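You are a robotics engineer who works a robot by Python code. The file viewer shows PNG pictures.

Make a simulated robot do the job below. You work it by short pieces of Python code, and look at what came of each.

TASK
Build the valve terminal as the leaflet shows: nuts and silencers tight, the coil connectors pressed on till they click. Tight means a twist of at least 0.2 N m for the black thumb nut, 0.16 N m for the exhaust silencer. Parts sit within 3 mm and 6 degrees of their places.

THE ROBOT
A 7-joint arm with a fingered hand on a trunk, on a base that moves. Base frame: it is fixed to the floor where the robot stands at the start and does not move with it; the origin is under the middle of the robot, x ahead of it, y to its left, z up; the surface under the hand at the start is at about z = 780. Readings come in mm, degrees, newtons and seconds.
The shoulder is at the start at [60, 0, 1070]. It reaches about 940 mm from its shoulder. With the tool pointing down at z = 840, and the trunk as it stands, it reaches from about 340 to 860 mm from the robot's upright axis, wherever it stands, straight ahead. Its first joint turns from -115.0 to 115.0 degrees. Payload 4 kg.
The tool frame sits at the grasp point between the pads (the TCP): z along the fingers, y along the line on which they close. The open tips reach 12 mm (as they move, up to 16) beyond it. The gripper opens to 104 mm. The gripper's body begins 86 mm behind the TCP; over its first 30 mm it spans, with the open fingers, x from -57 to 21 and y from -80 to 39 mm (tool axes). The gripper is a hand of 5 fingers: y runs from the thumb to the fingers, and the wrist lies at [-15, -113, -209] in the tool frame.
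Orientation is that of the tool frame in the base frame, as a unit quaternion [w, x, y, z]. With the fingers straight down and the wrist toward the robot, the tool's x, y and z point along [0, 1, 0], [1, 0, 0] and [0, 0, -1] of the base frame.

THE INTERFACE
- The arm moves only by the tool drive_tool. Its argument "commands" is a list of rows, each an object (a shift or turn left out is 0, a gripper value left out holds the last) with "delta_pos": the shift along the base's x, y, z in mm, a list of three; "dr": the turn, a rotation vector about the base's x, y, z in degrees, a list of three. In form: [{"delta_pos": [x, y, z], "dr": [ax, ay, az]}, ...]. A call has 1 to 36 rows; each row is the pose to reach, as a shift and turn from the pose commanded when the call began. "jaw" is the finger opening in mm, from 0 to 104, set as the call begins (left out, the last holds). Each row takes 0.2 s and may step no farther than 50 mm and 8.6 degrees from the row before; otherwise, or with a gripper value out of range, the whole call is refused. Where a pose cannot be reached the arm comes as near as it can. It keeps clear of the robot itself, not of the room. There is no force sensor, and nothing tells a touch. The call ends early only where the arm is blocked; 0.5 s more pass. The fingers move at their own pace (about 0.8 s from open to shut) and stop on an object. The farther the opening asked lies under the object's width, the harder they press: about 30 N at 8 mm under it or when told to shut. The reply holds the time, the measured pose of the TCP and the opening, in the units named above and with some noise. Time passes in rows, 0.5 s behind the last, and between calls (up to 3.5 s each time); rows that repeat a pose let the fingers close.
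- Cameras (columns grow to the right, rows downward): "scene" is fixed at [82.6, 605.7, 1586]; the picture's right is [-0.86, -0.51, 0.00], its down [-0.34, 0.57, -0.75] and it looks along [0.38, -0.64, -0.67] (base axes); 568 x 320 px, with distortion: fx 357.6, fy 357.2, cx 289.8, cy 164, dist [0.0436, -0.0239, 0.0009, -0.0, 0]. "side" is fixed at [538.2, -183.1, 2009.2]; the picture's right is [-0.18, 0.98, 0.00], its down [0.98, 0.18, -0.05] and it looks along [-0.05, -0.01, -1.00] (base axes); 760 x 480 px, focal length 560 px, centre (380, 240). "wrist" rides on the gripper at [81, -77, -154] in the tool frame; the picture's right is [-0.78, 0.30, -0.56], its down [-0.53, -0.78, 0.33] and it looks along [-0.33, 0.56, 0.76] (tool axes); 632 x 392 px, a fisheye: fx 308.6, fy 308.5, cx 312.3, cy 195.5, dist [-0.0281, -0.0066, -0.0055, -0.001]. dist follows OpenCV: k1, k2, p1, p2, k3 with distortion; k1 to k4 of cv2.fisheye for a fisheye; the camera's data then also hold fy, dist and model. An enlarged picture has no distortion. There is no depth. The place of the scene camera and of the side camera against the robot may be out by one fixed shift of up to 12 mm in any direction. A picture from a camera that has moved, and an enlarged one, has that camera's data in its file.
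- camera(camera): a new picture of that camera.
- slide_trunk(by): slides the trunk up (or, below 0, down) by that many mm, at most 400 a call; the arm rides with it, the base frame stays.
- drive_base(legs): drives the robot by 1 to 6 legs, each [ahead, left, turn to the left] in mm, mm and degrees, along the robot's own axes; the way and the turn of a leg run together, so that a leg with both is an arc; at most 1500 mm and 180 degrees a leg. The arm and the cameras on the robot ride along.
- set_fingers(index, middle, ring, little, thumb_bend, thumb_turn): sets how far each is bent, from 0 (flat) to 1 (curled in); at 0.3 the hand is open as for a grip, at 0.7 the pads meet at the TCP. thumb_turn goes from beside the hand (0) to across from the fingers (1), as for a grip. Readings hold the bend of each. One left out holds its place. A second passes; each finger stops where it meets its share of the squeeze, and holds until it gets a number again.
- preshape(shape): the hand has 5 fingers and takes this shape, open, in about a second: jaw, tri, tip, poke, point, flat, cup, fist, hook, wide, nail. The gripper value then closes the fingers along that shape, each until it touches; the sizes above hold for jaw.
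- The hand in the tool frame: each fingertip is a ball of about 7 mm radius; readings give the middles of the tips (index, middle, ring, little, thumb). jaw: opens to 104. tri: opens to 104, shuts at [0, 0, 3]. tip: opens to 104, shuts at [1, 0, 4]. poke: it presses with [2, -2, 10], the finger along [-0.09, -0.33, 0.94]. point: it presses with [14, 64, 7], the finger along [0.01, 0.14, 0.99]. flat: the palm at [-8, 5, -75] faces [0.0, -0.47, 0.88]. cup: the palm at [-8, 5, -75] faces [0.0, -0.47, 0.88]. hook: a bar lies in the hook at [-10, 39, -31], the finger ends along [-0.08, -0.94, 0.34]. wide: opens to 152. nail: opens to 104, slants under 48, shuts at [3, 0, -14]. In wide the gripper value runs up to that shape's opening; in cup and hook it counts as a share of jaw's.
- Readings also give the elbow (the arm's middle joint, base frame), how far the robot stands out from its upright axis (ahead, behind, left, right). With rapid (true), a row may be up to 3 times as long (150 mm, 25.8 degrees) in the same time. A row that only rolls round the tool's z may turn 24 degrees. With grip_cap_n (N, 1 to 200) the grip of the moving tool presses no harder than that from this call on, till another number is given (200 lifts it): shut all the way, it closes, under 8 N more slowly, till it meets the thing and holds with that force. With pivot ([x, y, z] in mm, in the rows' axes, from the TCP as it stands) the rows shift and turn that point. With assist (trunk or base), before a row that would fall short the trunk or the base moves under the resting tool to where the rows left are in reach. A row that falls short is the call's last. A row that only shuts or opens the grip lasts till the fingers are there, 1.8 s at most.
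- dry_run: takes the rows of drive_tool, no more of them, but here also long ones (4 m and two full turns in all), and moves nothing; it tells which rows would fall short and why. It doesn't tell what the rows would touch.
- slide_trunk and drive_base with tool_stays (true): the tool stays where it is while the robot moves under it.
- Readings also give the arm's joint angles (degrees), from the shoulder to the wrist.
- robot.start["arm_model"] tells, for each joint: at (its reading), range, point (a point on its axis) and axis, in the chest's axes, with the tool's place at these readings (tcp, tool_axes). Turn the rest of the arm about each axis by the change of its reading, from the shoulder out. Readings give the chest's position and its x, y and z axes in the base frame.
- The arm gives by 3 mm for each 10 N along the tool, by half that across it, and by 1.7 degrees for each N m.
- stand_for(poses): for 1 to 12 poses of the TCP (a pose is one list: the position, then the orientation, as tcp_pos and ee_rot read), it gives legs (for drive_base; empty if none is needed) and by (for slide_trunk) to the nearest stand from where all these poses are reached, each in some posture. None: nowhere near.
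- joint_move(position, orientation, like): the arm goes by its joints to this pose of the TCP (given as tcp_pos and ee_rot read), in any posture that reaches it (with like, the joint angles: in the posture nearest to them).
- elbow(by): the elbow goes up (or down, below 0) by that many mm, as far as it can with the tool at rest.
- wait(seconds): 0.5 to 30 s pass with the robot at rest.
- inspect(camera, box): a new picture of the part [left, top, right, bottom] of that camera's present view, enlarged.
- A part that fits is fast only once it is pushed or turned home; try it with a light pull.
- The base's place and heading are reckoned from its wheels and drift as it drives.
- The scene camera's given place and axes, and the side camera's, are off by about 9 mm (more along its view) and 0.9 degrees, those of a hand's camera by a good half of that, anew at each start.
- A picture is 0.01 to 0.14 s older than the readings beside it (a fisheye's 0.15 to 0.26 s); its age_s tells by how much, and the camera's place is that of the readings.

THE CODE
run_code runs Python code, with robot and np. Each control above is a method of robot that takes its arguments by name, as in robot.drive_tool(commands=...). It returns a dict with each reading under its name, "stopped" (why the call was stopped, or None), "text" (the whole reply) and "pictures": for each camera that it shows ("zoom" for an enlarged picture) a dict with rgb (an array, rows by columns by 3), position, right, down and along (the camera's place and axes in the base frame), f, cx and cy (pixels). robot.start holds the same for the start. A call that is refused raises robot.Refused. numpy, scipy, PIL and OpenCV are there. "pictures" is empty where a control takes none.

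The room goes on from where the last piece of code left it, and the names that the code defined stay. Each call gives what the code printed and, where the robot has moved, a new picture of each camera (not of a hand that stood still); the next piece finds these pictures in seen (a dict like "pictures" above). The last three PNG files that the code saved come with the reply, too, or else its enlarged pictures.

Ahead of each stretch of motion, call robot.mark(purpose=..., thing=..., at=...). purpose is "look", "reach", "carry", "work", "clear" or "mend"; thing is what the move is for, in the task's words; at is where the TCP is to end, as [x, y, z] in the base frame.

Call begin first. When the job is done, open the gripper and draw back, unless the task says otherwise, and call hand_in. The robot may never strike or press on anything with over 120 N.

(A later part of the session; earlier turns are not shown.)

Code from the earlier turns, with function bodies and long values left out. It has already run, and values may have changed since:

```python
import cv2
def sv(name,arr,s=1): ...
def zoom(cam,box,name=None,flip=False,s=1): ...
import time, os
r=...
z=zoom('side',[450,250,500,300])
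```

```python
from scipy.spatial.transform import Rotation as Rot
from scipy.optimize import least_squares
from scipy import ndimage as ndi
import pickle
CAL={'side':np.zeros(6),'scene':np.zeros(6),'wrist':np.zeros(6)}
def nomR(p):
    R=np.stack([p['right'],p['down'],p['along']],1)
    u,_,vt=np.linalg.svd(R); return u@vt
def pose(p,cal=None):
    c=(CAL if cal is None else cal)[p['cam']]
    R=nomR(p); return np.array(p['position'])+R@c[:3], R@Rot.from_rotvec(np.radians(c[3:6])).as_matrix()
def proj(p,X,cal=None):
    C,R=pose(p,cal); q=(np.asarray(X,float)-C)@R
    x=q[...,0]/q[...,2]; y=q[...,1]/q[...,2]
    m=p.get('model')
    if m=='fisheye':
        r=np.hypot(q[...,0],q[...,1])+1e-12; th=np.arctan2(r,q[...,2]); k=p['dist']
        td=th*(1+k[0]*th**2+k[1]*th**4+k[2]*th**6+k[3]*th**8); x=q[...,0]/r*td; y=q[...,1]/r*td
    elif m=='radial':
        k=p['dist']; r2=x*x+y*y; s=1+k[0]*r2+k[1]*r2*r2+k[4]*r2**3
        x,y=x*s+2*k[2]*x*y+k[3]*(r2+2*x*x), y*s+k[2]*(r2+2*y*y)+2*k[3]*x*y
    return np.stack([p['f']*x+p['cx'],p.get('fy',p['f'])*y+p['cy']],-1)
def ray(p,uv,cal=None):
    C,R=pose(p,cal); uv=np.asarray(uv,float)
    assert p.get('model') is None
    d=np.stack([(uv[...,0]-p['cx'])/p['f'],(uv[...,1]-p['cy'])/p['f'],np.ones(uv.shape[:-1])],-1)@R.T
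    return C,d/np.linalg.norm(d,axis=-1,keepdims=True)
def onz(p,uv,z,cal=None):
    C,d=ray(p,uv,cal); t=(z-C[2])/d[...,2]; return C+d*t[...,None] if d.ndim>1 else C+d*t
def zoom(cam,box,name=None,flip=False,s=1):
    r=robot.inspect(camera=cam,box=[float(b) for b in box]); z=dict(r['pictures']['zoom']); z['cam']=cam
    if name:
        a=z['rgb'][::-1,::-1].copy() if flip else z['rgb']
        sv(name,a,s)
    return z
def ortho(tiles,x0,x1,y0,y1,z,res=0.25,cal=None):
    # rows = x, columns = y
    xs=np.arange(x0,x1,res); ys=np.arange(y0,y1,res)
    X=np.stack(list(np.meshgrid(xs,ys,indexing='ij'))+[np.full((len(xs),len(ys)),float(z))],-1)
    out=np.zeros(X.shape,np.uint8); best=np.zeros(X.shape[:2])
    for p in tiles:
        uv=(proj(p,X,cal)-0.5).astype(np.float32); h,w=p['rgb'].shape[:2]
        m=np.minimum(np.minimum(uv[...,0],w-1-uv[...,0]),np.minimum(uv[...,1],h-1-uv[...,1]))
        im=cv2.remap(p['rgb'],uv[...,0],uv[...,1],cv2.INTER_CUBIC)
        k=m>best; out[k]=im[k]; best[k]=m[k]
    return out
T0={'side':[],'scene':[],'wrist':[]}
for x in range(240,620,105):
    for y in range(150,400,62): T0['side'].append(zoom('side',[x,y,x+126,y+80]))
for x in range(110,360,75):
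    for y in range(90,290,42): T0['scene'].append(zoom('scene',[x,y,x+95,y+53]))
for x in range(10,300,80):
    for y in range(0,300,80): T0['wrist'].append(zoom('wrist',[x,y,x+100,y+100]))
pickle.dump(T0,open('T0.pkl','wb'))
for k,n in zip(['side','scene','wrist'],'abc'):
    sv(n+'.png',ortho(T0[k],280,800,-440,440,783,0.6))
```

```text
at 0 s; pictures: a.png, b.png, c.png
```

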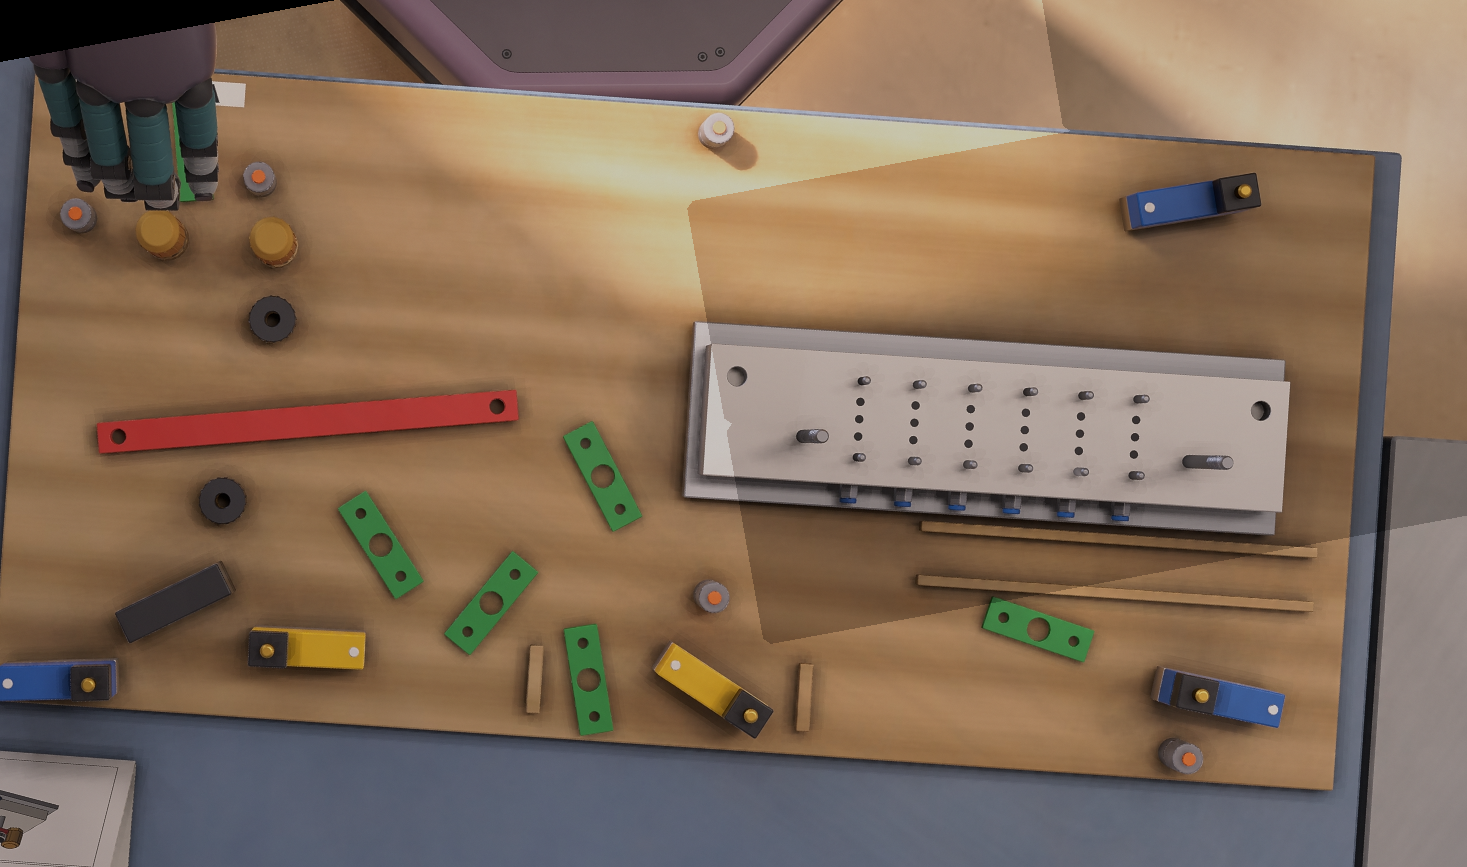

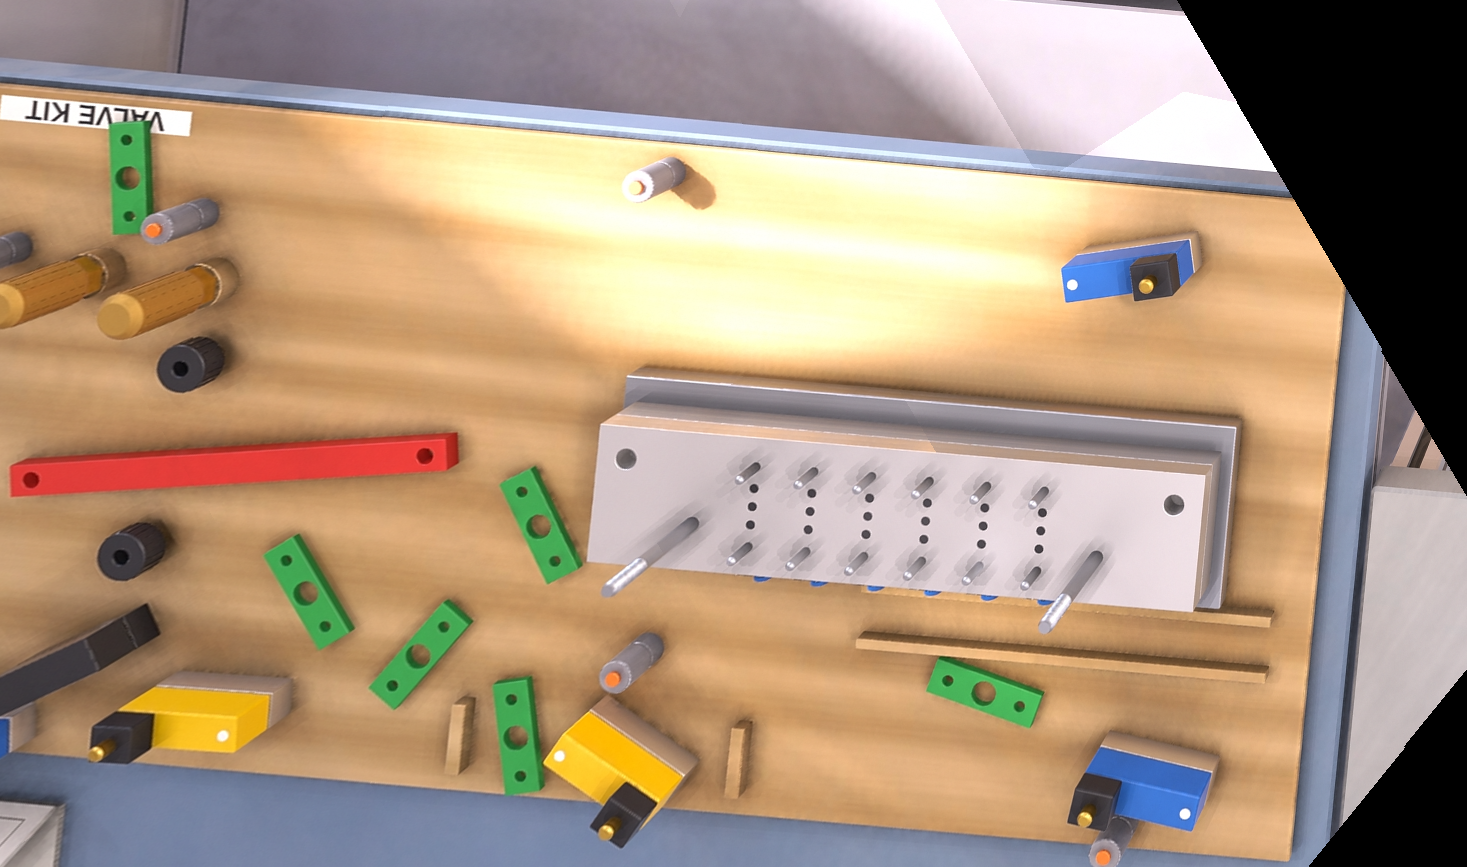

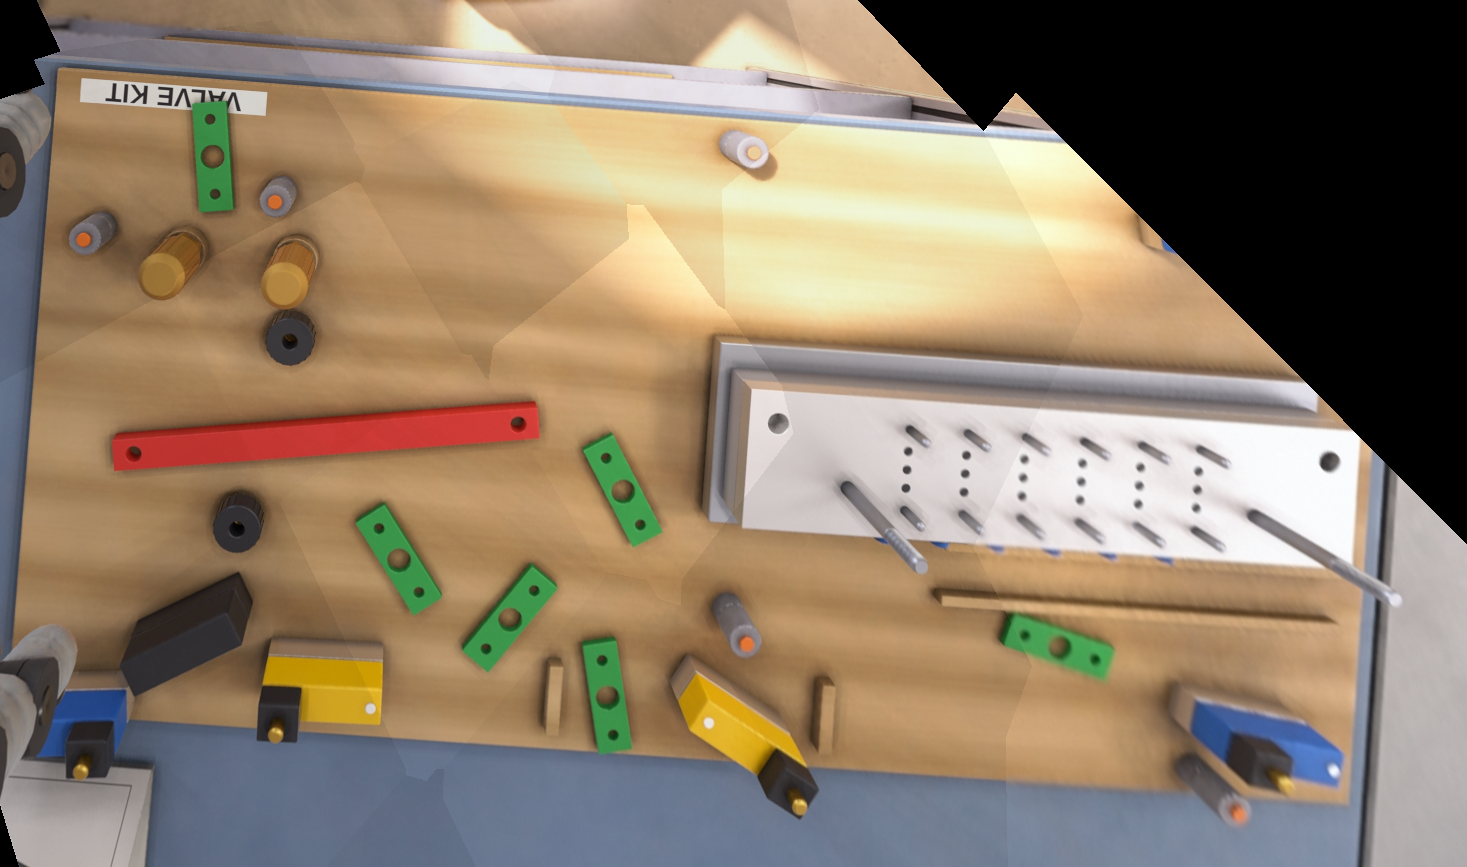

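```python
def besttile(tiles,X,cal=None):
    b=None;bm=-1e9
    for p in tiles:
        u,v=proj(p,X,cal);h,w=p['rgb'].shape[:2];m=min(u,w-u,v,h-v)
        if m>bm:b,bm=p,m
    return b
def samp(p,X,cal=None):
    uv=(proj(p,X,cal)-0.5).astype(np.float32)
    return cv2.remap(p['rgb'].astype(np.float32),uv[...,0],uv[...,1],cv2.INTER_LINEAR,borderMode=cv2.BORDER_REPLICATE)
def circ(p,X,r,kind='hole',cal=None,it=4,span=0.45,axes=None):
    # horizontal circle near X; returns centre on the plane, radius, rms
    X=np.array(X,float); th=np.linspace(0,2*np.pi,72,endpoint=False)
    e1,e2=(np.array([1.,0,0]),np.array([0,1.,0])) if axes is None else axes
    D=np.cos(th)[:,None]*e1+np.sin(th)[:,None]*e2
    for k in range(it):
        w=max(r*span,1.0) if k<2 else max(r*0.2,0.7)
        rs=np.linspace(max(r-w,0.1),r+w,41)
        I=samp(p,X+D[:,None,:]*rs[None,:,None],cal)
        ref=np.median(I[:,-4:].reshape(-1,3),0) if kind=='hole' else np.median(I[:,:4].reshape(-1,3),0)
        d=np.linalg.norm(I-ref,axis=-1)
        if kind!='hole': d=-(-d)
        g=ndi.gaussian_filter1d(d,1.5,axis=1,order=1)*(-1 if kind=='hole' else 1)
        j=np.clip(g.argmax(1),1,39); a=g[np.arange(72),j-1];b=g[np.arange(72),j];c=g[np.arange(72),j+1]
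        jj=j+np.clip(0.5*(a-c)/(a-2*b+c-1e-9),-1,1); rr=rs[0]+jj*(rs[1]-rs[0])
        P=np.stack([rr*np.cos(th),rr*np.sin(th)],1)
        s=least_squares(lambda q:np.hypot(P[:,0]-q[0],P[:,1]-q[1])-q[2],[0,0,r],loss='cauchy',f_scale=0.12)
        X=X+s.x[0]*e1+s.x[1]*e2; r=s.x[2]
    return X,r,np.median(np.abs(s.fun))
seeds={ # name: (r, kind, side, scene, wrist) in the 0.6 mm maps
'g1a':(3.2,'hole',(585,443),(521,492),(606,458)),'g1c':(7,'hole',(602,476),(538,526),(623,490)),'g1b':(3.2,'hole',(620,509),(556,561),(640,524)),
'g2a':(3.2,'hole',(361,513),(286,560),(379,528)),'g2c':(7,'hole',(381,545),(305,593),(399,560)),'g2b':(3.2,'hole',(401,576),(325,626),(419,592)),
'g3a':(3.2,'hole',(515,574),(443,626),(534,590)),'g3c':(7,'hole',(491,603),(418,656),(510,619)),'g3b':(3.2,'hole',(467,632),(392,686),(486,648)),
'g4a':(3.2,'hole',(583,643),(511,699),(602,660)),'g4c':(7,'hole',(589,680),(516,737),(607,697)),'g4b':(3.2,'hole',(594,716),(520,776),(613,734)),
'g5a':(3.2,'hole',(1004,617),(948,680),(1025,635)),'g5c':(7,'hole',(1039,629),(983,693),(1060,647)),'g5b':(3.2,'hole',(1074,641),(1019,706),(1095,659)),
'g6a':(3.2,'hole',None,(126,139),(210,119)),'g6c':(7,'hole',None,(127,177),(212,156)),'g6b':(3.2,'hole',None,(129,216),(215,194)),
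'barA':(4.6,'hole',(118,436),(31,480),(134,454)),'barB':(4.6,'hole',(497,406),(424,456),(518,423)),
'sA':(6,'hole',(737,376),(625,459),(778,423)),'sB':(6,'hole',(1261,410),(1174,505),(1329,461)),
'y1d':(2.9,'dot',(354,652),(222,736),(370,708)),'y2d':(2.9,'dot',(675,665),(559,756),(709,723)),
'b2d':(2.9,'dot',(1273,709),(1185,814),(1333,770)),'b3d':(2.9,'dot',(1150,207),(1072,285),None),
'c1':(4,'dot',(75,213),None,(84,240)),'c2':(4,'dot',(259,176),(153,230),(275,202)),'c3':(4,'dot',(719,128),(637,187),(754,152)),
'c4':(4,'dot',(715,597),(612,679),(747,644)),'c5':(4,'dot',(1189,759),(1103,858),(1239,814)),
'n1':(14,'dot',(272,319),(180,369),(290,341)),'n2':(14,'dot',(222,501),(121,557),(237,528)),
}
hs=[[(860,402),(859,419),(858,436)],[(915,405),(914,423),(913,440)],[(971,409),(970,426),(969,444)],[(1026,413),(1025,430),(1024,447)],[(1081,416),(1080,433),(1079,451)],[(1136,420),(1135,437),(1134,454)]]
hc=[[(753,488),(752,507),(750,525)],[(811,493),(810,511),(808,530)],[(869,498),(868,516),(866,534)],[(927,503),(925,521),(924,539)],[(985,508),(983,526),(982,544)],[(1042,513),(1041,531),(1039,549)]]
hw=[[(908,451),(907,470),(906,488)],[(966,455),(965,474),(964,492)],[(1024,459),(1023,478),(1022,496)],[(1082,463),(1081,482),(1080,500)],[(1140,467),(1139,486),(1138,504)],[(1198,471),(1197,489),(1196,508)]]
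for i in range(6):
    for j in range(3): seeds[f'h{i}{j}']=(2.5,'hole',hs[i][j],hc[i][j],hw[i][j])
Z0={k:np.zeros(6) for k in CAL}
OBS=[]
def strip(p): return {k:v for k,v in p.items() if k!='rgb'}
for n,s in seeds.items():
    out=[]
    for cam,px in zip(['side','scene','wrist'],s[2:]):
        if px is None: continue
        X=np.array([280+0.6*px[1],-440+0.6*px[0],783.]); p=besttile(T0[cam],X,Z0)
        r0=s[0]
        if n[0]=='n': Xc,r,e=circ(p,X,4.2,'hole',Z0)
        else: Xc,r,e=circ(p,X,r0,s[1],Z0)
        out.append(f'{cam} d={np.linalg.norm(Xc-X):.1f} r={r:.2f} e={e:.2f}')
        OBS.append(dict(n=n,p=strip(p),uv=proj(p,Xc,Z0),r=r,e=e,view=cam+'0'))
    print(n,' | '.join(out))
```

```text
g1a side d=0.2 r=3.36 e=0.06 | scene d=0.4 r=3.24 e=0.10 | wrist d=0.2 r=3.13 e=0.08
g1c side d=0.3 r=7.21 e=0.07 | scene d=0.1 r=7.29 e=0.11 | wrist d=0.6 r=7.04 e=0.06
g1b side d=0.3 r=3.33 e=0.06 | scene d=1.0 r=3.21 e=0.08 | wrist d=0.3 r=3.12 e=0.05
g2a side d=0.3 r=3.17 e=0.08 | scene d=0.2 r=3.23 e=0.11 | wrist d=0.3 r=3.14 e=0.05
g2c side d=0.5 r=7.13 e=0.07 | scene d=0.1 r=7.26 e=0.10 | wrist d=0.3 r=7.07 e=0.05
g2b side d=0.4 r=3.28 e=0.06 | scene d=0.2 r=3.21 e=0.10 | wrist d=0.3 r=3.10 e=0.06
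g3a side d=0.3 r=3.34 e=0.05 | scene d=0.4 r=3.21 e=0.13 | wrist d=0.2 r=3.13 e=0.06
g3c side d=0.3 r=7.16 e=0.08 | scene d=0.3 r=7.31 e=0.11 | wrist d=0.3 r=7.08 e=0.06
g3b side d=0.5 r=3.28 e=0.07 | scene d=0.4 r=3.24 e=0.10 | wrist d=0.4 r=3.13 e=0.07
g4a side d=0.3 r=3.30 e=0.06 | scene d=0.2 r=3.24 e=0.09 | wrist d=0.2 r=3.13 e=0.06
g4c side d=0.6 r=7.14 e=0.07 | scene d=0.5 r=7.31 e=0.09 | wrist d=0.1 r=7.06 e=0.08
g4b side d=0.0 r=3.27 e=0.06 | scene d=0.2 r=3.27 e=0.11 | wrist d=0.4 r=3.06 e=0.09
g5a side d=0.5 r=3.27 e=0.05 | scene d=0.5 r=3.29 e=0.08 | wrist d=0.4 r=2.54 e=0.20
g5c side d=0.4 r=7.14 e=0.06 | scene d=0.1 r=7.26 e=0.08 | wrist d=0.3 r=6.75 e=0.18
g5b side d=0.4 r=3.29 e=0.06 | scene d=0.1 r=3.24 e=0.08 | wrist d=0.4 r=2.64 e=0.19
g6a scene d=0.3 r=3.21 e=0.10 | wrist d=0.4 r=3.19 e=0.05
g6c scene d=0.5 r=7.17 e=0.11 | wrist d=0.1 r=7.10 e=0.04
g6b scene d=0.3 r=3.10 e=0.14 | wrist d=0.4 r=3.17 e=0.05
barA side d=0.3 r=4.74 e=0.07 | scene d=0.4 r=4.76 e=0.11 | wrist d=0.6 r=4.66 e=0.05
barB side d=0.4 r=4.51 e=0.08 | scene d=0.3 r=4.86 e=0.09 | wrist d=0.7 r=4.65 e=0.06
sA side d=0.3 r=6.04 e=0.06 | scene d=0.6 r=6.09 e=0.07 | wrist d=0.1 r=6.23 e=0.06
sB side d=0.5 r=5.96 e=0.07 | scene d=0.4 r=6.12 e=0.05 | wrist d=0.5 r=6.03 e=0.15
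y1d side d=0.3 r=2.86 e=0.05 | scene d=0.3 r=3.19 e=0.20 | wrist d=0.1 r=3.19 e=0.07
y2d side d=0.3 r=2.81 e=0.08 | scene d=0.1 r=3.11 e=0.12 | wrist d=0.4 r=3.15 e=0.12
b2d side d=0.2 r=3.01 e=0.07 | scene d=0.4 r=3.26 e=0.07 | wrist d=0.4 r=3.50 e=0.22
b3d side d=0.4 r=3.00 e=0.06 | scene d=0.4 r=3.21 e=0.07
c1 side d=0.3 r=3.86 e=0.08 | wrist d=0.7 r=4.20 e=0.05
c2 side d=0.7 r=3.93 e=0.09 | scene d=0.1 r=3.92 e=0.25 | wrist d=0.4 r=4.20 e=0.05
c3 side d=0.8 r=3.90 e=0.08 | scene d=1.4 r=3.87 e=0.12 | wrist d=0.3 r=3.84 e=0.09
c4 side d=0.3 r=3.90 e=0.12 | scene d=0.0 r=4.18 e=0.10 | wrist d=0.3 r=4.24 e=0.11
c5 side d=0.2 r=3.99 e=0.10 | scene d=0.5 r=4.23 e=0.10 | wrist d=0.5 r=4.51 e=0.23
n1 side d=0.4 r=4.94 e=0.06 | scene d=0.4 r=4.54 e=0.13 | wrist d=0.5 r=4.68 e=0.07
n2 side d=0.4 r=4.92 e=0.07 | scene d=0.4 r=4.50 e=0.15 | wrist d=0.5 r=4.53 e=0.06
h00 side d=0.4 r=2.54 e=0.03 | scene d=0.4 r=2.65 e=0.07 | wrist d=0.2 r=2.46 e=0.14
h01 side d=0.2 r=2.54 e=0.03 | scene d=0.5 r=2.65 e=0.08 | wrist d=0.4 r=2.56 e=0.08
h02 side d=0.2 r=2.53 e=0.05 | scene d=0.3 r=2.64 e=0.08 | wrist d=0.4 r=2.55 e=0.07
h10 side d=0.1 r=2.53 e=0.04 | scene d=0.2 r=2.65 e=0.09 | wrist d=0.0 r=2.49 e=0.10
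h11 side d=0.4 r=2.54 e=0.04 | scene d=0.2 r=2.69 e=0.05 | wrist d=0.5 r=2.42 e=0.12
h12 side d=0.3 r=2.54 e=0.03 | scene d=0.4 r=2.64 e=0.06 | wrist d=0.3 r=2.51 e=0.12
h20 side d=0.5 r=2.53 e=0.04 | scene d=0.2 r=2.66 e=0.07 | wrist d=0.1 r=2.31 e=0.17
h21 side d=0.5 r=2.54 e=0.04 | scene d=0.4 r=2.64 e=0.07 | wrist d=0.4 r=2.34 e=0.23
h22 side d=0.7 r=2.53 e=0.03 | scene d=0.3 r=2.65 e=0.09 | wrist d=0.3 r=2.26 e=0.18
h30 side d=0.6 r=2.53 e=0.04 | scene d=0.3 r=2.67 e=0.07 | wrist d=0.1 r=2.35 e=0.19
h31 side d=0.5 r=2.52 e=0.04 | scene d=0.2 r=2.64 e=0.07 | wrist d=0.4 r=2.37 e=0.21
h32 side d=0.5 r=2.54 e=0.04 | scene d=0.5 r=2.66 e=0.06 | wrist d=0.3 r=2.14 e=0.19
h40 side d=0.3 r=2.54 e=0.03 | scene d=0.5 r=2.65 e=0.05 | wrist d=0.1 r=2.32 e=0.17
h41 side d=0.4 r=2.52 e=0.04 | scene d=0.4 r=2.65 e=0.06 | wrist d=0.3 r=2.41 e=0.16
h42 side d=0.5 r=2.54 e=0.04 | scene d=0.6 r=2.66 e=0.06 | wrist d=0.3 r=2.31 e=0.19
h50 side d=0.4 r=2.52 e=0.04 | scene d=0.5 r=2.65 e=0.07 | wrist d=0.1 r=2.42 e=0.19
h51 side d=0.3 r=2.53 e=0.03 | scene d=0.6 r=2.65 e=0.06 | wrist d=0.2 r=2.37 e=0.18
h52 side d=0.4 r=2.52 e=0.03 | scene d=0.4 r=2.63 e=0.05 | wrist d=0.3 r=2.41 e=0.12
at 0 s; pictures: none, as the robot has not moved
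```

```python
def tri(obs,cal=None):
    A=np.zeros((3,3));b=np.zeros(3)
    for o in obs:
        C,d=ray(o['p'],o['uv'],cal);M=np.eye(3)-np.outer(d,d);A+=M;b+=M@C
    return np.linalg.solve(A+1e-9*np.eye(3),b)
def group(n):
    if n[0]=='g' : return 'G'
    if n[0]=='h' or n in('sA','sB'): return 'M'
    if n[:3]=='bar': return 'B'
    if n[0]=='c' and len(n)==2: return 'C'
    if n[0]=='n' and len(n)==2: return 'N'
    if n[-1]=='d' and n[0] in 'yb': return 'V'
    return None
PT={};VIEW={};ZG={}
def bundle(verbose=True,vs=(0.35,0.06)):
    names=sorted({o['n'] for o in OBS}); groups=sorted({group(n) for n in names if group(n)})
    views=sorted({o['view'] for o in OBS if o['p']['cam']=='wrist'})
    x0=[CAL['side'],CAL['scene'],CAL['wrist']]+[VIEW.get(v,np.zeros(6)) for v in views]
    P0={}
    for n in names:
        ob=[o for o in OBS if o['n']==n]
        P0[n]=PT[n] if n in PT else (tri(ob) if len({o['view'] for o in ob})>1 else onz(ob[0]['p'],ob[0]['uv'],ZG[group(n)]))
    x0+=[np.array([np.mean([P0[n][2] for n in names if group(n)==g]) for g in groups])]+[P0[n] for n in names]
    x0=np.concatenate(x0); nv=len(views); o0=18+6*nv; o1=o0+len(groups)
    C0=np.array([o['p']['position'] for o in OBS]);R0=np.array([nomR(o['p']) for o in OBS])
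    xy=np.array([[(o['uv'][0]-o['p']['cx'])/o['p']['f'],(o['uv'][1]-o['p']['cy'])/o['p']['f'],1] for o in OBS]); xy/=np.linalg.norm(xy,axis=1)[:,None]
    ci=np.array([['side','scene','wrist'].index(o['p']['cam']) for o in OBS]); vi=np.array([views.index(o['view']) if o['view'] in views else nv for o in OBS])
    pi=np.array([names.index(o['n']) for o in OBS]); sg=np.array([0.05+max(o['e'],0.04) for o in OBS])
    gi=[(i,groups.index(group(n))) for i,n in enumerate(names) if group(n)]; gi=np.array(gi)
    e1=np.cross(xy,[0,1,0]);e1/=np.linalg.norm(e1,axis=1)[:,None];e2=np.cross(xy,e1)
    def res(x,raw=False):
        c=x[:18].reshape(3,6);v=np.vstack([x[18:o0].reshape(nv,6),np.zeros(6)]);P=x[o1:].reshape(-1,3)
        cc=c[ci]+v[vi]
        C=C0+np.einsum('nij,nj->ni',R0,cc[:,:3]);R=R0@Rot.from_rotvec(np.radians(cc[:,3:])).as_matrix()
        q=np.einsum('ni,nij->nj',P[pi]-C,R)
        r=np.stack([(q*e1).sum(1),(q*e2).sum(1)],1)
        if raw: return r
        pr=np.concatenate([c[0]/np.array([10,10,14,.7,.7,.7]),c[1]/np.array([10,10,14,.7,.7,.7]),c[2]/np.array([3,3,4,.4,.4,.4]),(v[:nv]/np.array([vs[0]]*3+[vs[1]]*3)).ravel()])
        r=(r/sg[:,None]).ravel(); r=np.sign(r)*np.sqrt(2*4*(np.sqrt(1+r*r/4)-1))
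        return np.concatenate([r,pr,(P[gi[:,0],2]-x[o0:o1][gi[:,1]])/0.05])
    s=least_squares(res,x0,method='lm' ,x_scale='jac')
    x=s.x
    for i,k in enumerate(['side','scene','wrist']): CAL[k]=x[6*i:6*i+6].copy()
    for i,v in enumerate(views): VIEW[v]=x[18+6*i:24+6*i].copy()
    for i,g in enumerate(groups): ZG[g]=x[o0+i]
    for i,n in enumerate(names): PT[n]=x[o1+3*i:o1+3*i+3].copy()
    sd=np.sqrt(np.diag(np.linalg.inv(s.jac.T@s.jac)))
    r=res(x,True)
    if verbose:
        for i,k in enumerate(['side','scene','wrist']): print(k,CAL[k].round(2),'sd',sd[6*i:6*i+6].round(2))
        for v in sorted({o['view'] for o in OBS}):
            k=[o['view']==v for o in OBS]; print(v,sum(k),'rms',np.sqrt((r[k]**2).mean()).round(3),'max',np.abs(r[k]).max().round(2),VIEW.get(v,np.zeros(0)).round(2))
        print({g:round(ZG[g],2) for g in groups},'sd',sd[o0:o1].round(2))
        i=names.index('h21');print('h21',PT['h21'].round(2),sd[o1+3*i:o1+3*i+3].round(2))
    return r
np.set_printoptions(suppress=True,linewidth=160)
r=bundle()
for n in PT: print(n,PT[n].round(1),end='; ')
```

```text
side [ 1.55  2.51 13.69  0.07  0.58  0.56] sd [3.48 4.14 8.88 0.09 0.06 0.29]
scene [ 2.53 11.16  3.24 -0.87 -0.2  -0.89] sd [5.15 4.34 9.35 0.03 0.21 0.19]
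wrist [ 1.34 -0.46 -1.39 -0.26 -0.47  0.22] sd [2.79 2.83 3.72 0.17 0.11 0.22]
scene0 50 rms 0.063 max 0.18 []
side0 48 rms 0.045 max 0.16 []
wrist0 50 rms 0.06 max 0.3 [ 0.02 -0.01 -0.01 -0.01 -0.01  0.01]
{'B': np.float64(800.04), 'C': np.float64(817.82), 'G': np.float64(796.21), 'M': np.float64(828.17), 'N': np.float64(807.66), 'V': np.float64(822.88)} sd [6.36 6.18 6.39 6.08 6.28 6.14]
h21 [537.   139.39 828.17] [4.37 4.54 6.08]
b2d [701.9 314.3 822.9]; b3d [411.9 246.2 822.9]; barA [ 537.7 -351.5  800. ]; barB [ 522.4 -129.9  800. ]; c1 [ 408.9 -372.3  817.8]; c2 [ 388.7 -266.8  817.8]; c3 [362.7  -0.7 817.8]; c4 [634.2  -6.2 817.8]; c5 [730.6 267.3 817.8]; g1a [544.4 -78.  796.2]; g1b [583.4 -58.2 796.2]; g1c [563.9 -68.  796.2]; g2a [ 584.3 -210.4  796.2]; g2b [ 621.3 -187.3  796.2]; g2c [ 602.8 -198.9  796.2]; g3a [ 621.  -120.2  796.2]; g3b [ 654.4 -148.4  796.2]; g3c [ 637.7 -134.3  796.2]; g4a [661.8 -80.8 796.2]; g4b [704.9 -74.5 796.2]; g4c [683.3 -77.6 796.2]; g5a [649.5 167.  796.2]; g5b [663.9 208.2 796.2]; g5c [656.7 187.6 796.2]; g6a [ 346.1 -308.4  796.2]; g6b [ 389.6 -305.5  796.2]; g6c [ 367.9 -306.9  796.2]; h00 [522.3  76.9 828.2]; h01 [532.2  76.1 828.2]; h02 [542.1  75.4 828.2]; h10 [524.7 108.5 828.2]; h11 [534.5 107.8 828.2]; h12 [544.5 107.  828.2]; h20 [527.1 140.1 828.2]; h21 [537.  139.4 828.2]; h22 [546.9 138.6 828.2]; h30 [529.5 171.8 828.2]; h31 [539.4 171.  828.2]; h32 [549.2 170.3 828.2]; h40 [531.9 203.4 828.2]; h41 [541.8 202.6 828.2]; h42 [551.7 201.9 828.2]; h50 [534.2 235.  828.2]; h51 [544.1 234.3 828.2]; h52 [554.  233.5 828.2]; n1 [ 470.3 -260.4  807.7]; n2 [ 575.6 -290.4  807.7]; sA [506.8   6.4 828.2]; sB [529.6 306.9 828.2]; y1d [ 662.7 -214.4  822.9]; y2d [672.3 -29.9 822.9];
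at 0 s; pictures: none, as the robot has not moved
```

```python
def look(cam,X,half,name=None,s=1,pic=None):
    # enlarged picture round a base-frame point; half in mm
    p=pic
    if p is None:
        p=dict(robot.camera(camera=cam)['pictures'][cam]) if cam=='wrist' else dict(robot.start['pictures'][cam])
    p=dict(p);p['cam']=cam
    u,v=proj(p,X); d=np.linalg.norm(np.array(X)-pose(p)[0]); h=half*p['f']/d
    H,W=p['rgb'].shape[:2]
    hx,hy=(h,h) if cam=='wrist' else (h*W/H,h)
    return zoom(cam,[max(u-hx,0),max(v-hy,0),min(u+hx,W),min(v+hy,H)],name,False,s)
a=look('scene',[555,255,845],50,'a.png',2.2)
b=look('scene',[430,-290,815],60,'b.png',2.2)
c=look('wrist',[545,80,840],70,'c.png',1.8)
```

```text
at 0 s; pictures: a.png, b.png, c.png
```

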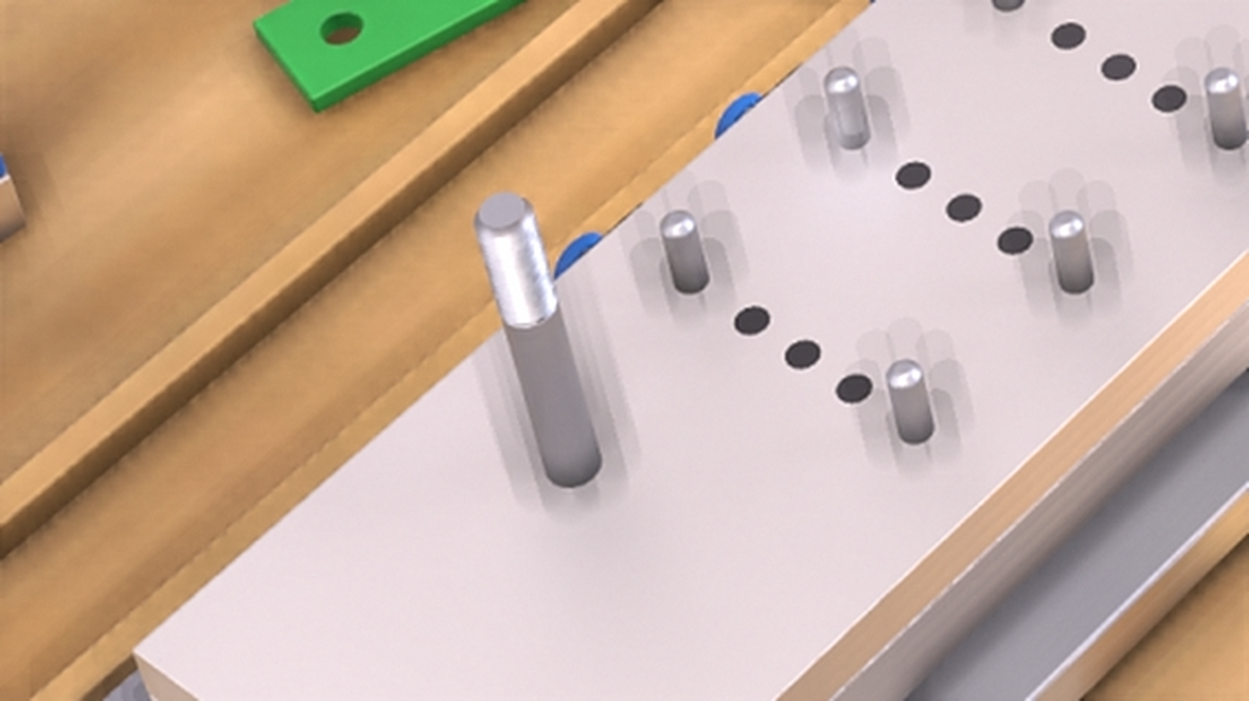

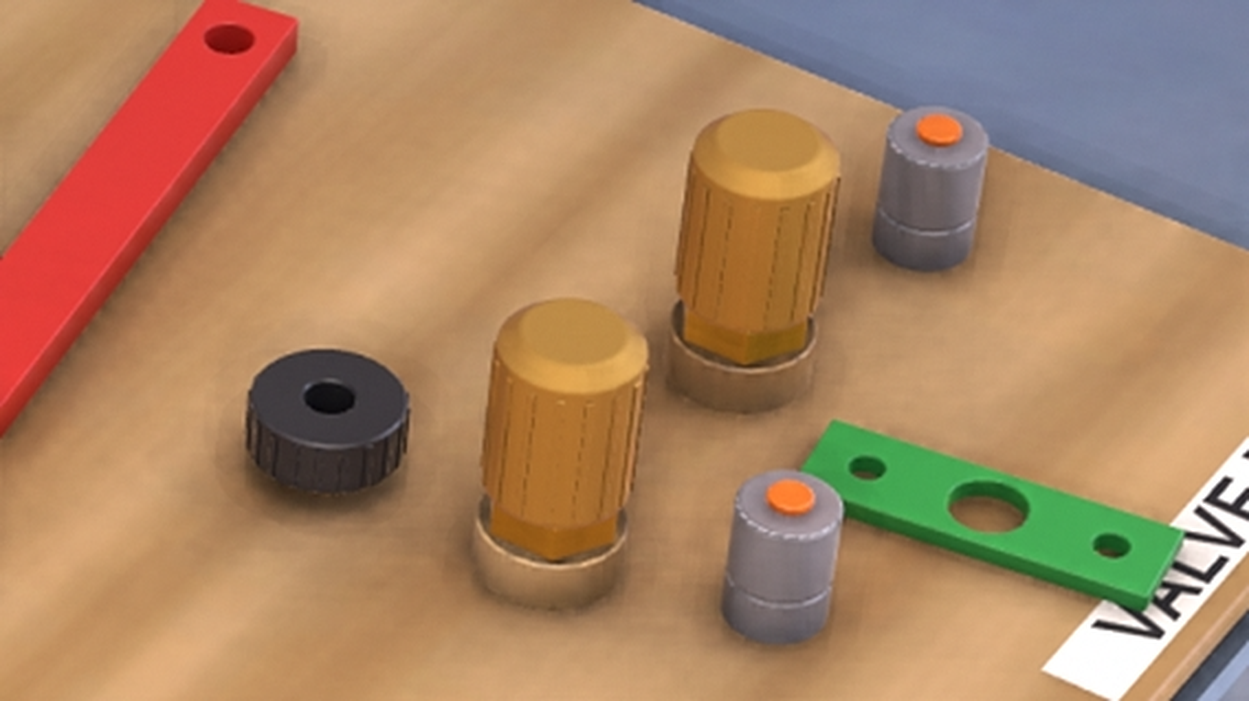

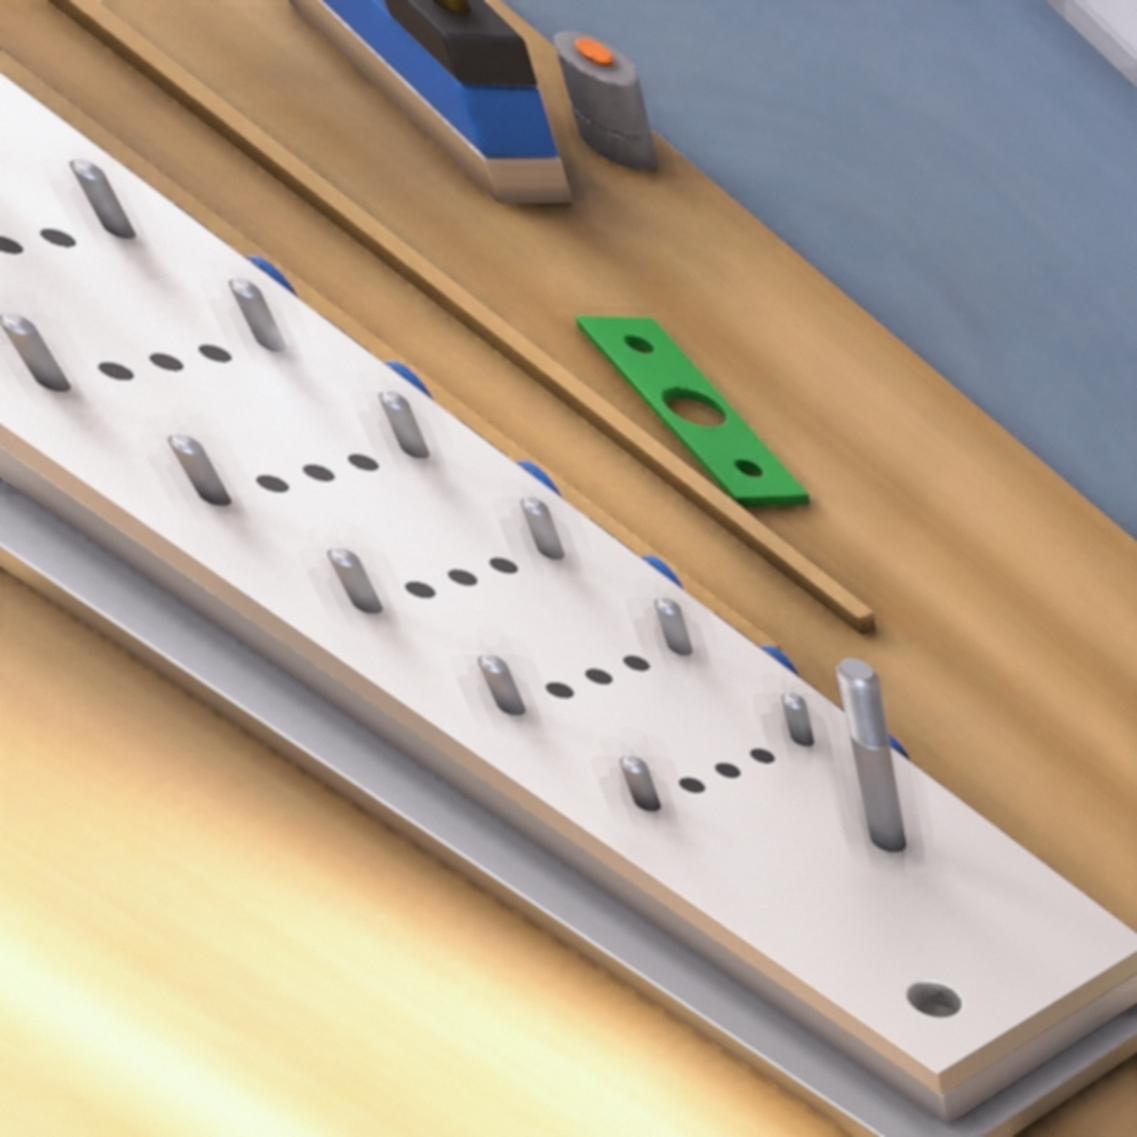

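```python
AM=robot.start['arm_model']
def Ryaw(psi):
    c,s=np.cos(np.radians(psi)),np.sin(np.radians(psi)); y=np.array([c,s,0]);z=np.array([0,0,-1.]); return np.stack([np.cross(y,z),y,z],1)
def q2R(q): return Rot.from_quat([q[1],q[2],q[3],q[0]]).as_matrix()
def R2q(R): q=Rot.from_matrix(R).as_quat(); return [float(q[3]),float(q[0]),float(q[1]),float(q[2])]
def yaw(R): return np.degrees(np.arctan2(R[1,1],R[0,1]))
def fk(q,chest=np.array([0.5,0.1,1069.7])):
    R=np.eye(3);t=np.zeros(3);pts=[]
    for i in range(7):
        a=np.array(AM['axis'][i]);a=a/np.linalg.norm(a);p=np.array(AM['point'][i])
        pts.append(R@p+t+chest)
        Ri=Rot.from_rotvec(a*np.radians(q[i]-AM['at'][i])).as_matrix()
        t=R@(p-Ri@p)+t;R=R@Ri
    return R@np.array(AM['tcp'])+t+chest,R@np.array(AM['tool_axes']).T,pts
CMD={'p':np.array([360.,-279.4,1062.1]),'R':Ryaw(0),'psi':0.}
def dry(poses):
    rows=[dict(delta_pos=[float(v) for v in np.array(p)-CMD['p']],dr=[0,0,float(ps-CMD['psi'])]) for p,ps in poses]
    r=robot.dry_run(commands=rows); return r
r=dry([([564,-68,900],-63),([564,-68,790],-63),([532,76,880],0),([532,76,880],85.7),([544,234,830],85.7)]);print(r)
r=dry([([564,-68,900],-63),([564,-68,790],-63),([532,76,880],-94),([544,234,830],-94)]);print(r['text'])
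r=dry([([564,-68,900],60),([564,-68,900],117),([564,-68,790],117),([532,76,880],86),([544,234,830],86)]);print(r['text'])
```

```text
{'stopped': None, 'text': 'every row is in reach\nfingertips at the last pose, as now bent (base frame): [[542.0, 293.0, 828.0], [559.0, 293.0, 827.0], [576.0, 292.0, 831.0], [591.0, 289.0, 850.0], [540.0, 176.0, 829.0]]', 'every row is in reach': '', 'fingertips at the last pose, as now bent (base frame)': [[542.0, 293.0, 828.0], [559.0, 293.0, 827.0], [576.0, 292.0, 831.0], [591.0, 289.0, 850.0], [540.0, 176.0, 829.0]], 'pictures': {}}
every row is in reach
fingertips at the last pose, as now bent (base frame): [[546.0, 177.0, 828.0], [529.0, 177.0, 827.0], [512.0, 178.0, 831.0], [497.0, 181.0, 850.0], [548.0, 294.0, 829.0]]
every row is in reach
fingertips at the last pose, as now bent (base frame): [[542.0, 293.0, 828.0], [559.0, 293.0, 827.0], [576.0, 292.0, 831.0], [591.0, 289.0, 850.0], [540.0, 176.0, 829.0]]
at 0 s; pictures: scene, wrist, side
```

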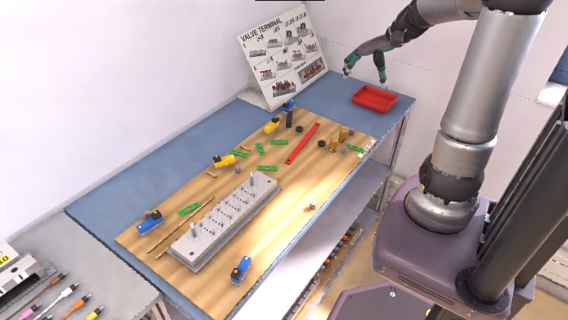

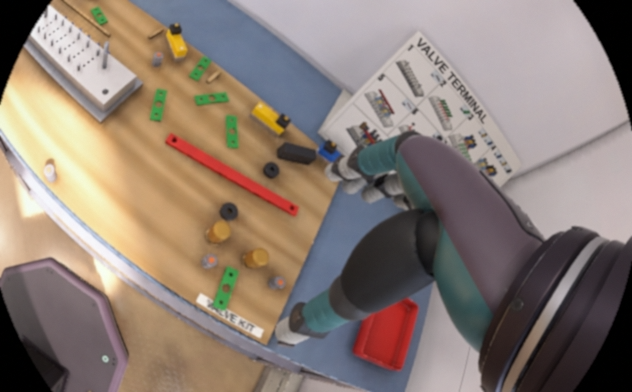

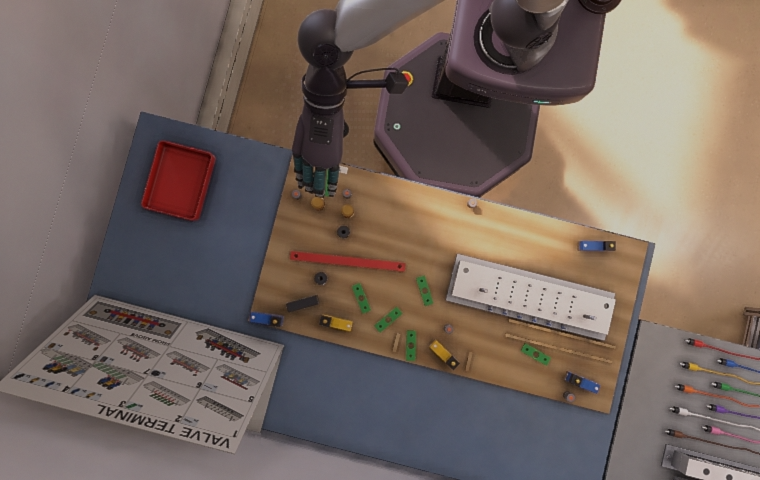

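```python
robot.mark(purpose='reach',thing='green gasket',at=[564,-68,800])
r=robot.preshape(shape='nail'); print(r['text'])
a=look('scene',[340,-290,1110],110,'a.png',2)
b=look('side',[340,-290,1080],90,'b.png',1.5)
def ik(p,R,q0,w=0.02):
    def f(q):
        P,Rr,_=fk(q); return np.concatenate([(P-p)/1.,np.degrees(Rot.from_matrix(Rr@R.T).as_rotvec())*3,(q-q0)*w])
    rg=np.array(AM['range']); s=least_squares(f,np.clip(q0,rg[:,0]+.1,rg[:,1]-.1),bounds=(rg[:,0],rg[:,1])); return s.x
def sim(path,q=None,n=8):
    q=np.array(r['joint angles']) if q is None else q; p0,ps0=CMD['p'],CMD['psi']
    for p,ps in path:
        for t in np.linspace(0,1,n+1)[1:]:
            q=ik(p0+(np.array(p)-p0)*t,Ryaw(ps0+(ps-ps0)*t),q)
        p0,ps0=np.array(p,float),ps; print(p,ps,q.round(0),'elbow',fk(q)[2][3].round(0))
sim([([564,-68,790],-63),([532,76,830],-94),([544,234,830],-94),([368,-307,790],-86),([683,-77,790],-82)])
sim([([564,-68,790],117),([532,76,830],86),([544,234,830],86),([368,-307,790],94),([683,-77,790],98)])
```

```text
time_s: 0.9
tcp_pos: [359.9, -279.4, 1062.2]
ee_rot: [0.0, 0.707, 0.707, 0.0]
gripper_width: 103.3
shape: nail
bend: [0.31, 0.9, 0.92, 0.92, 0.3, 0.97]
fingertips: [[1.2, 58.6, 2.7], [-9.5, -3.6, -42.2], [-25.6, -7.8, -51.8], [-36.6, -9.3, -55.3], [-0.6, -59.2, 2.2]]
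joint angles: [55.4, 4.8, -2.3, 109.8, 40.9, 51.3, -80.0]
elbow: [77.0, -27.6, 1418.1]
trunk travel left (down, up): [-650.0, 340.0]
robot x, y, heading: [3.2, -2.4, -0.0]
stands out: [428.0, 276.0, 276.0, 344.0]
chest position: [0.4, 0.1, 1069.7]
chest axes: [[1.0, 0.0, -0.0005], [0.0, 1.0, 0.0001], [0.0005, -0.0001, 1.0]]
[564, -68, 790] -63 [-47.  73. -62. 101.  52.  26.  35.] elbow [ 288.  244. 1175.]
[532, 76, 830] -94 [-65.  82. -76.  88.  43.  69.  84.] elbow [ 207.  314. 1119.]
[544, 234, 830] -94 [-67.  85. -76.  65.  43.  87. 103.] elbow [ 194.  322. 1102.]
[368, -307, 790] -86 [ -1.  52. -41. 120.  45.  -2.  19.] elbow [ 335.    6. 1286.]
[683, -77, 790] -82 [-32.  85. -68.  63.  38.  56.  71.] elbow [ 355.  187. 1101.]
[564, -68, 790] 117 [  24.   66.   15.   63.   13.   77. -137.] elbow [ 353. -129. 1211.]
[532, 76, 830] 86 [  19.   49.   20.   93.   32.   45. -115.] elbow [ 310.  -84. 1300.]
[544, 234, 830] 86 [   0.   52.   20.   87.   34.   37. -101.] elbow [ 335.   -1. 1287.]
[368, -307, 790] 94 [  56.   58.    7.   79.   15.   74. -153.] elbow [ 225. -247. 1255.]
[683, -77, 790] 98 [  19.   84.   13.   25.   20.   88. -117.] elbow [ 389. -112. 1107.]
at 1 s; pictures: scene, wrist, side, a.png, b.png
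```

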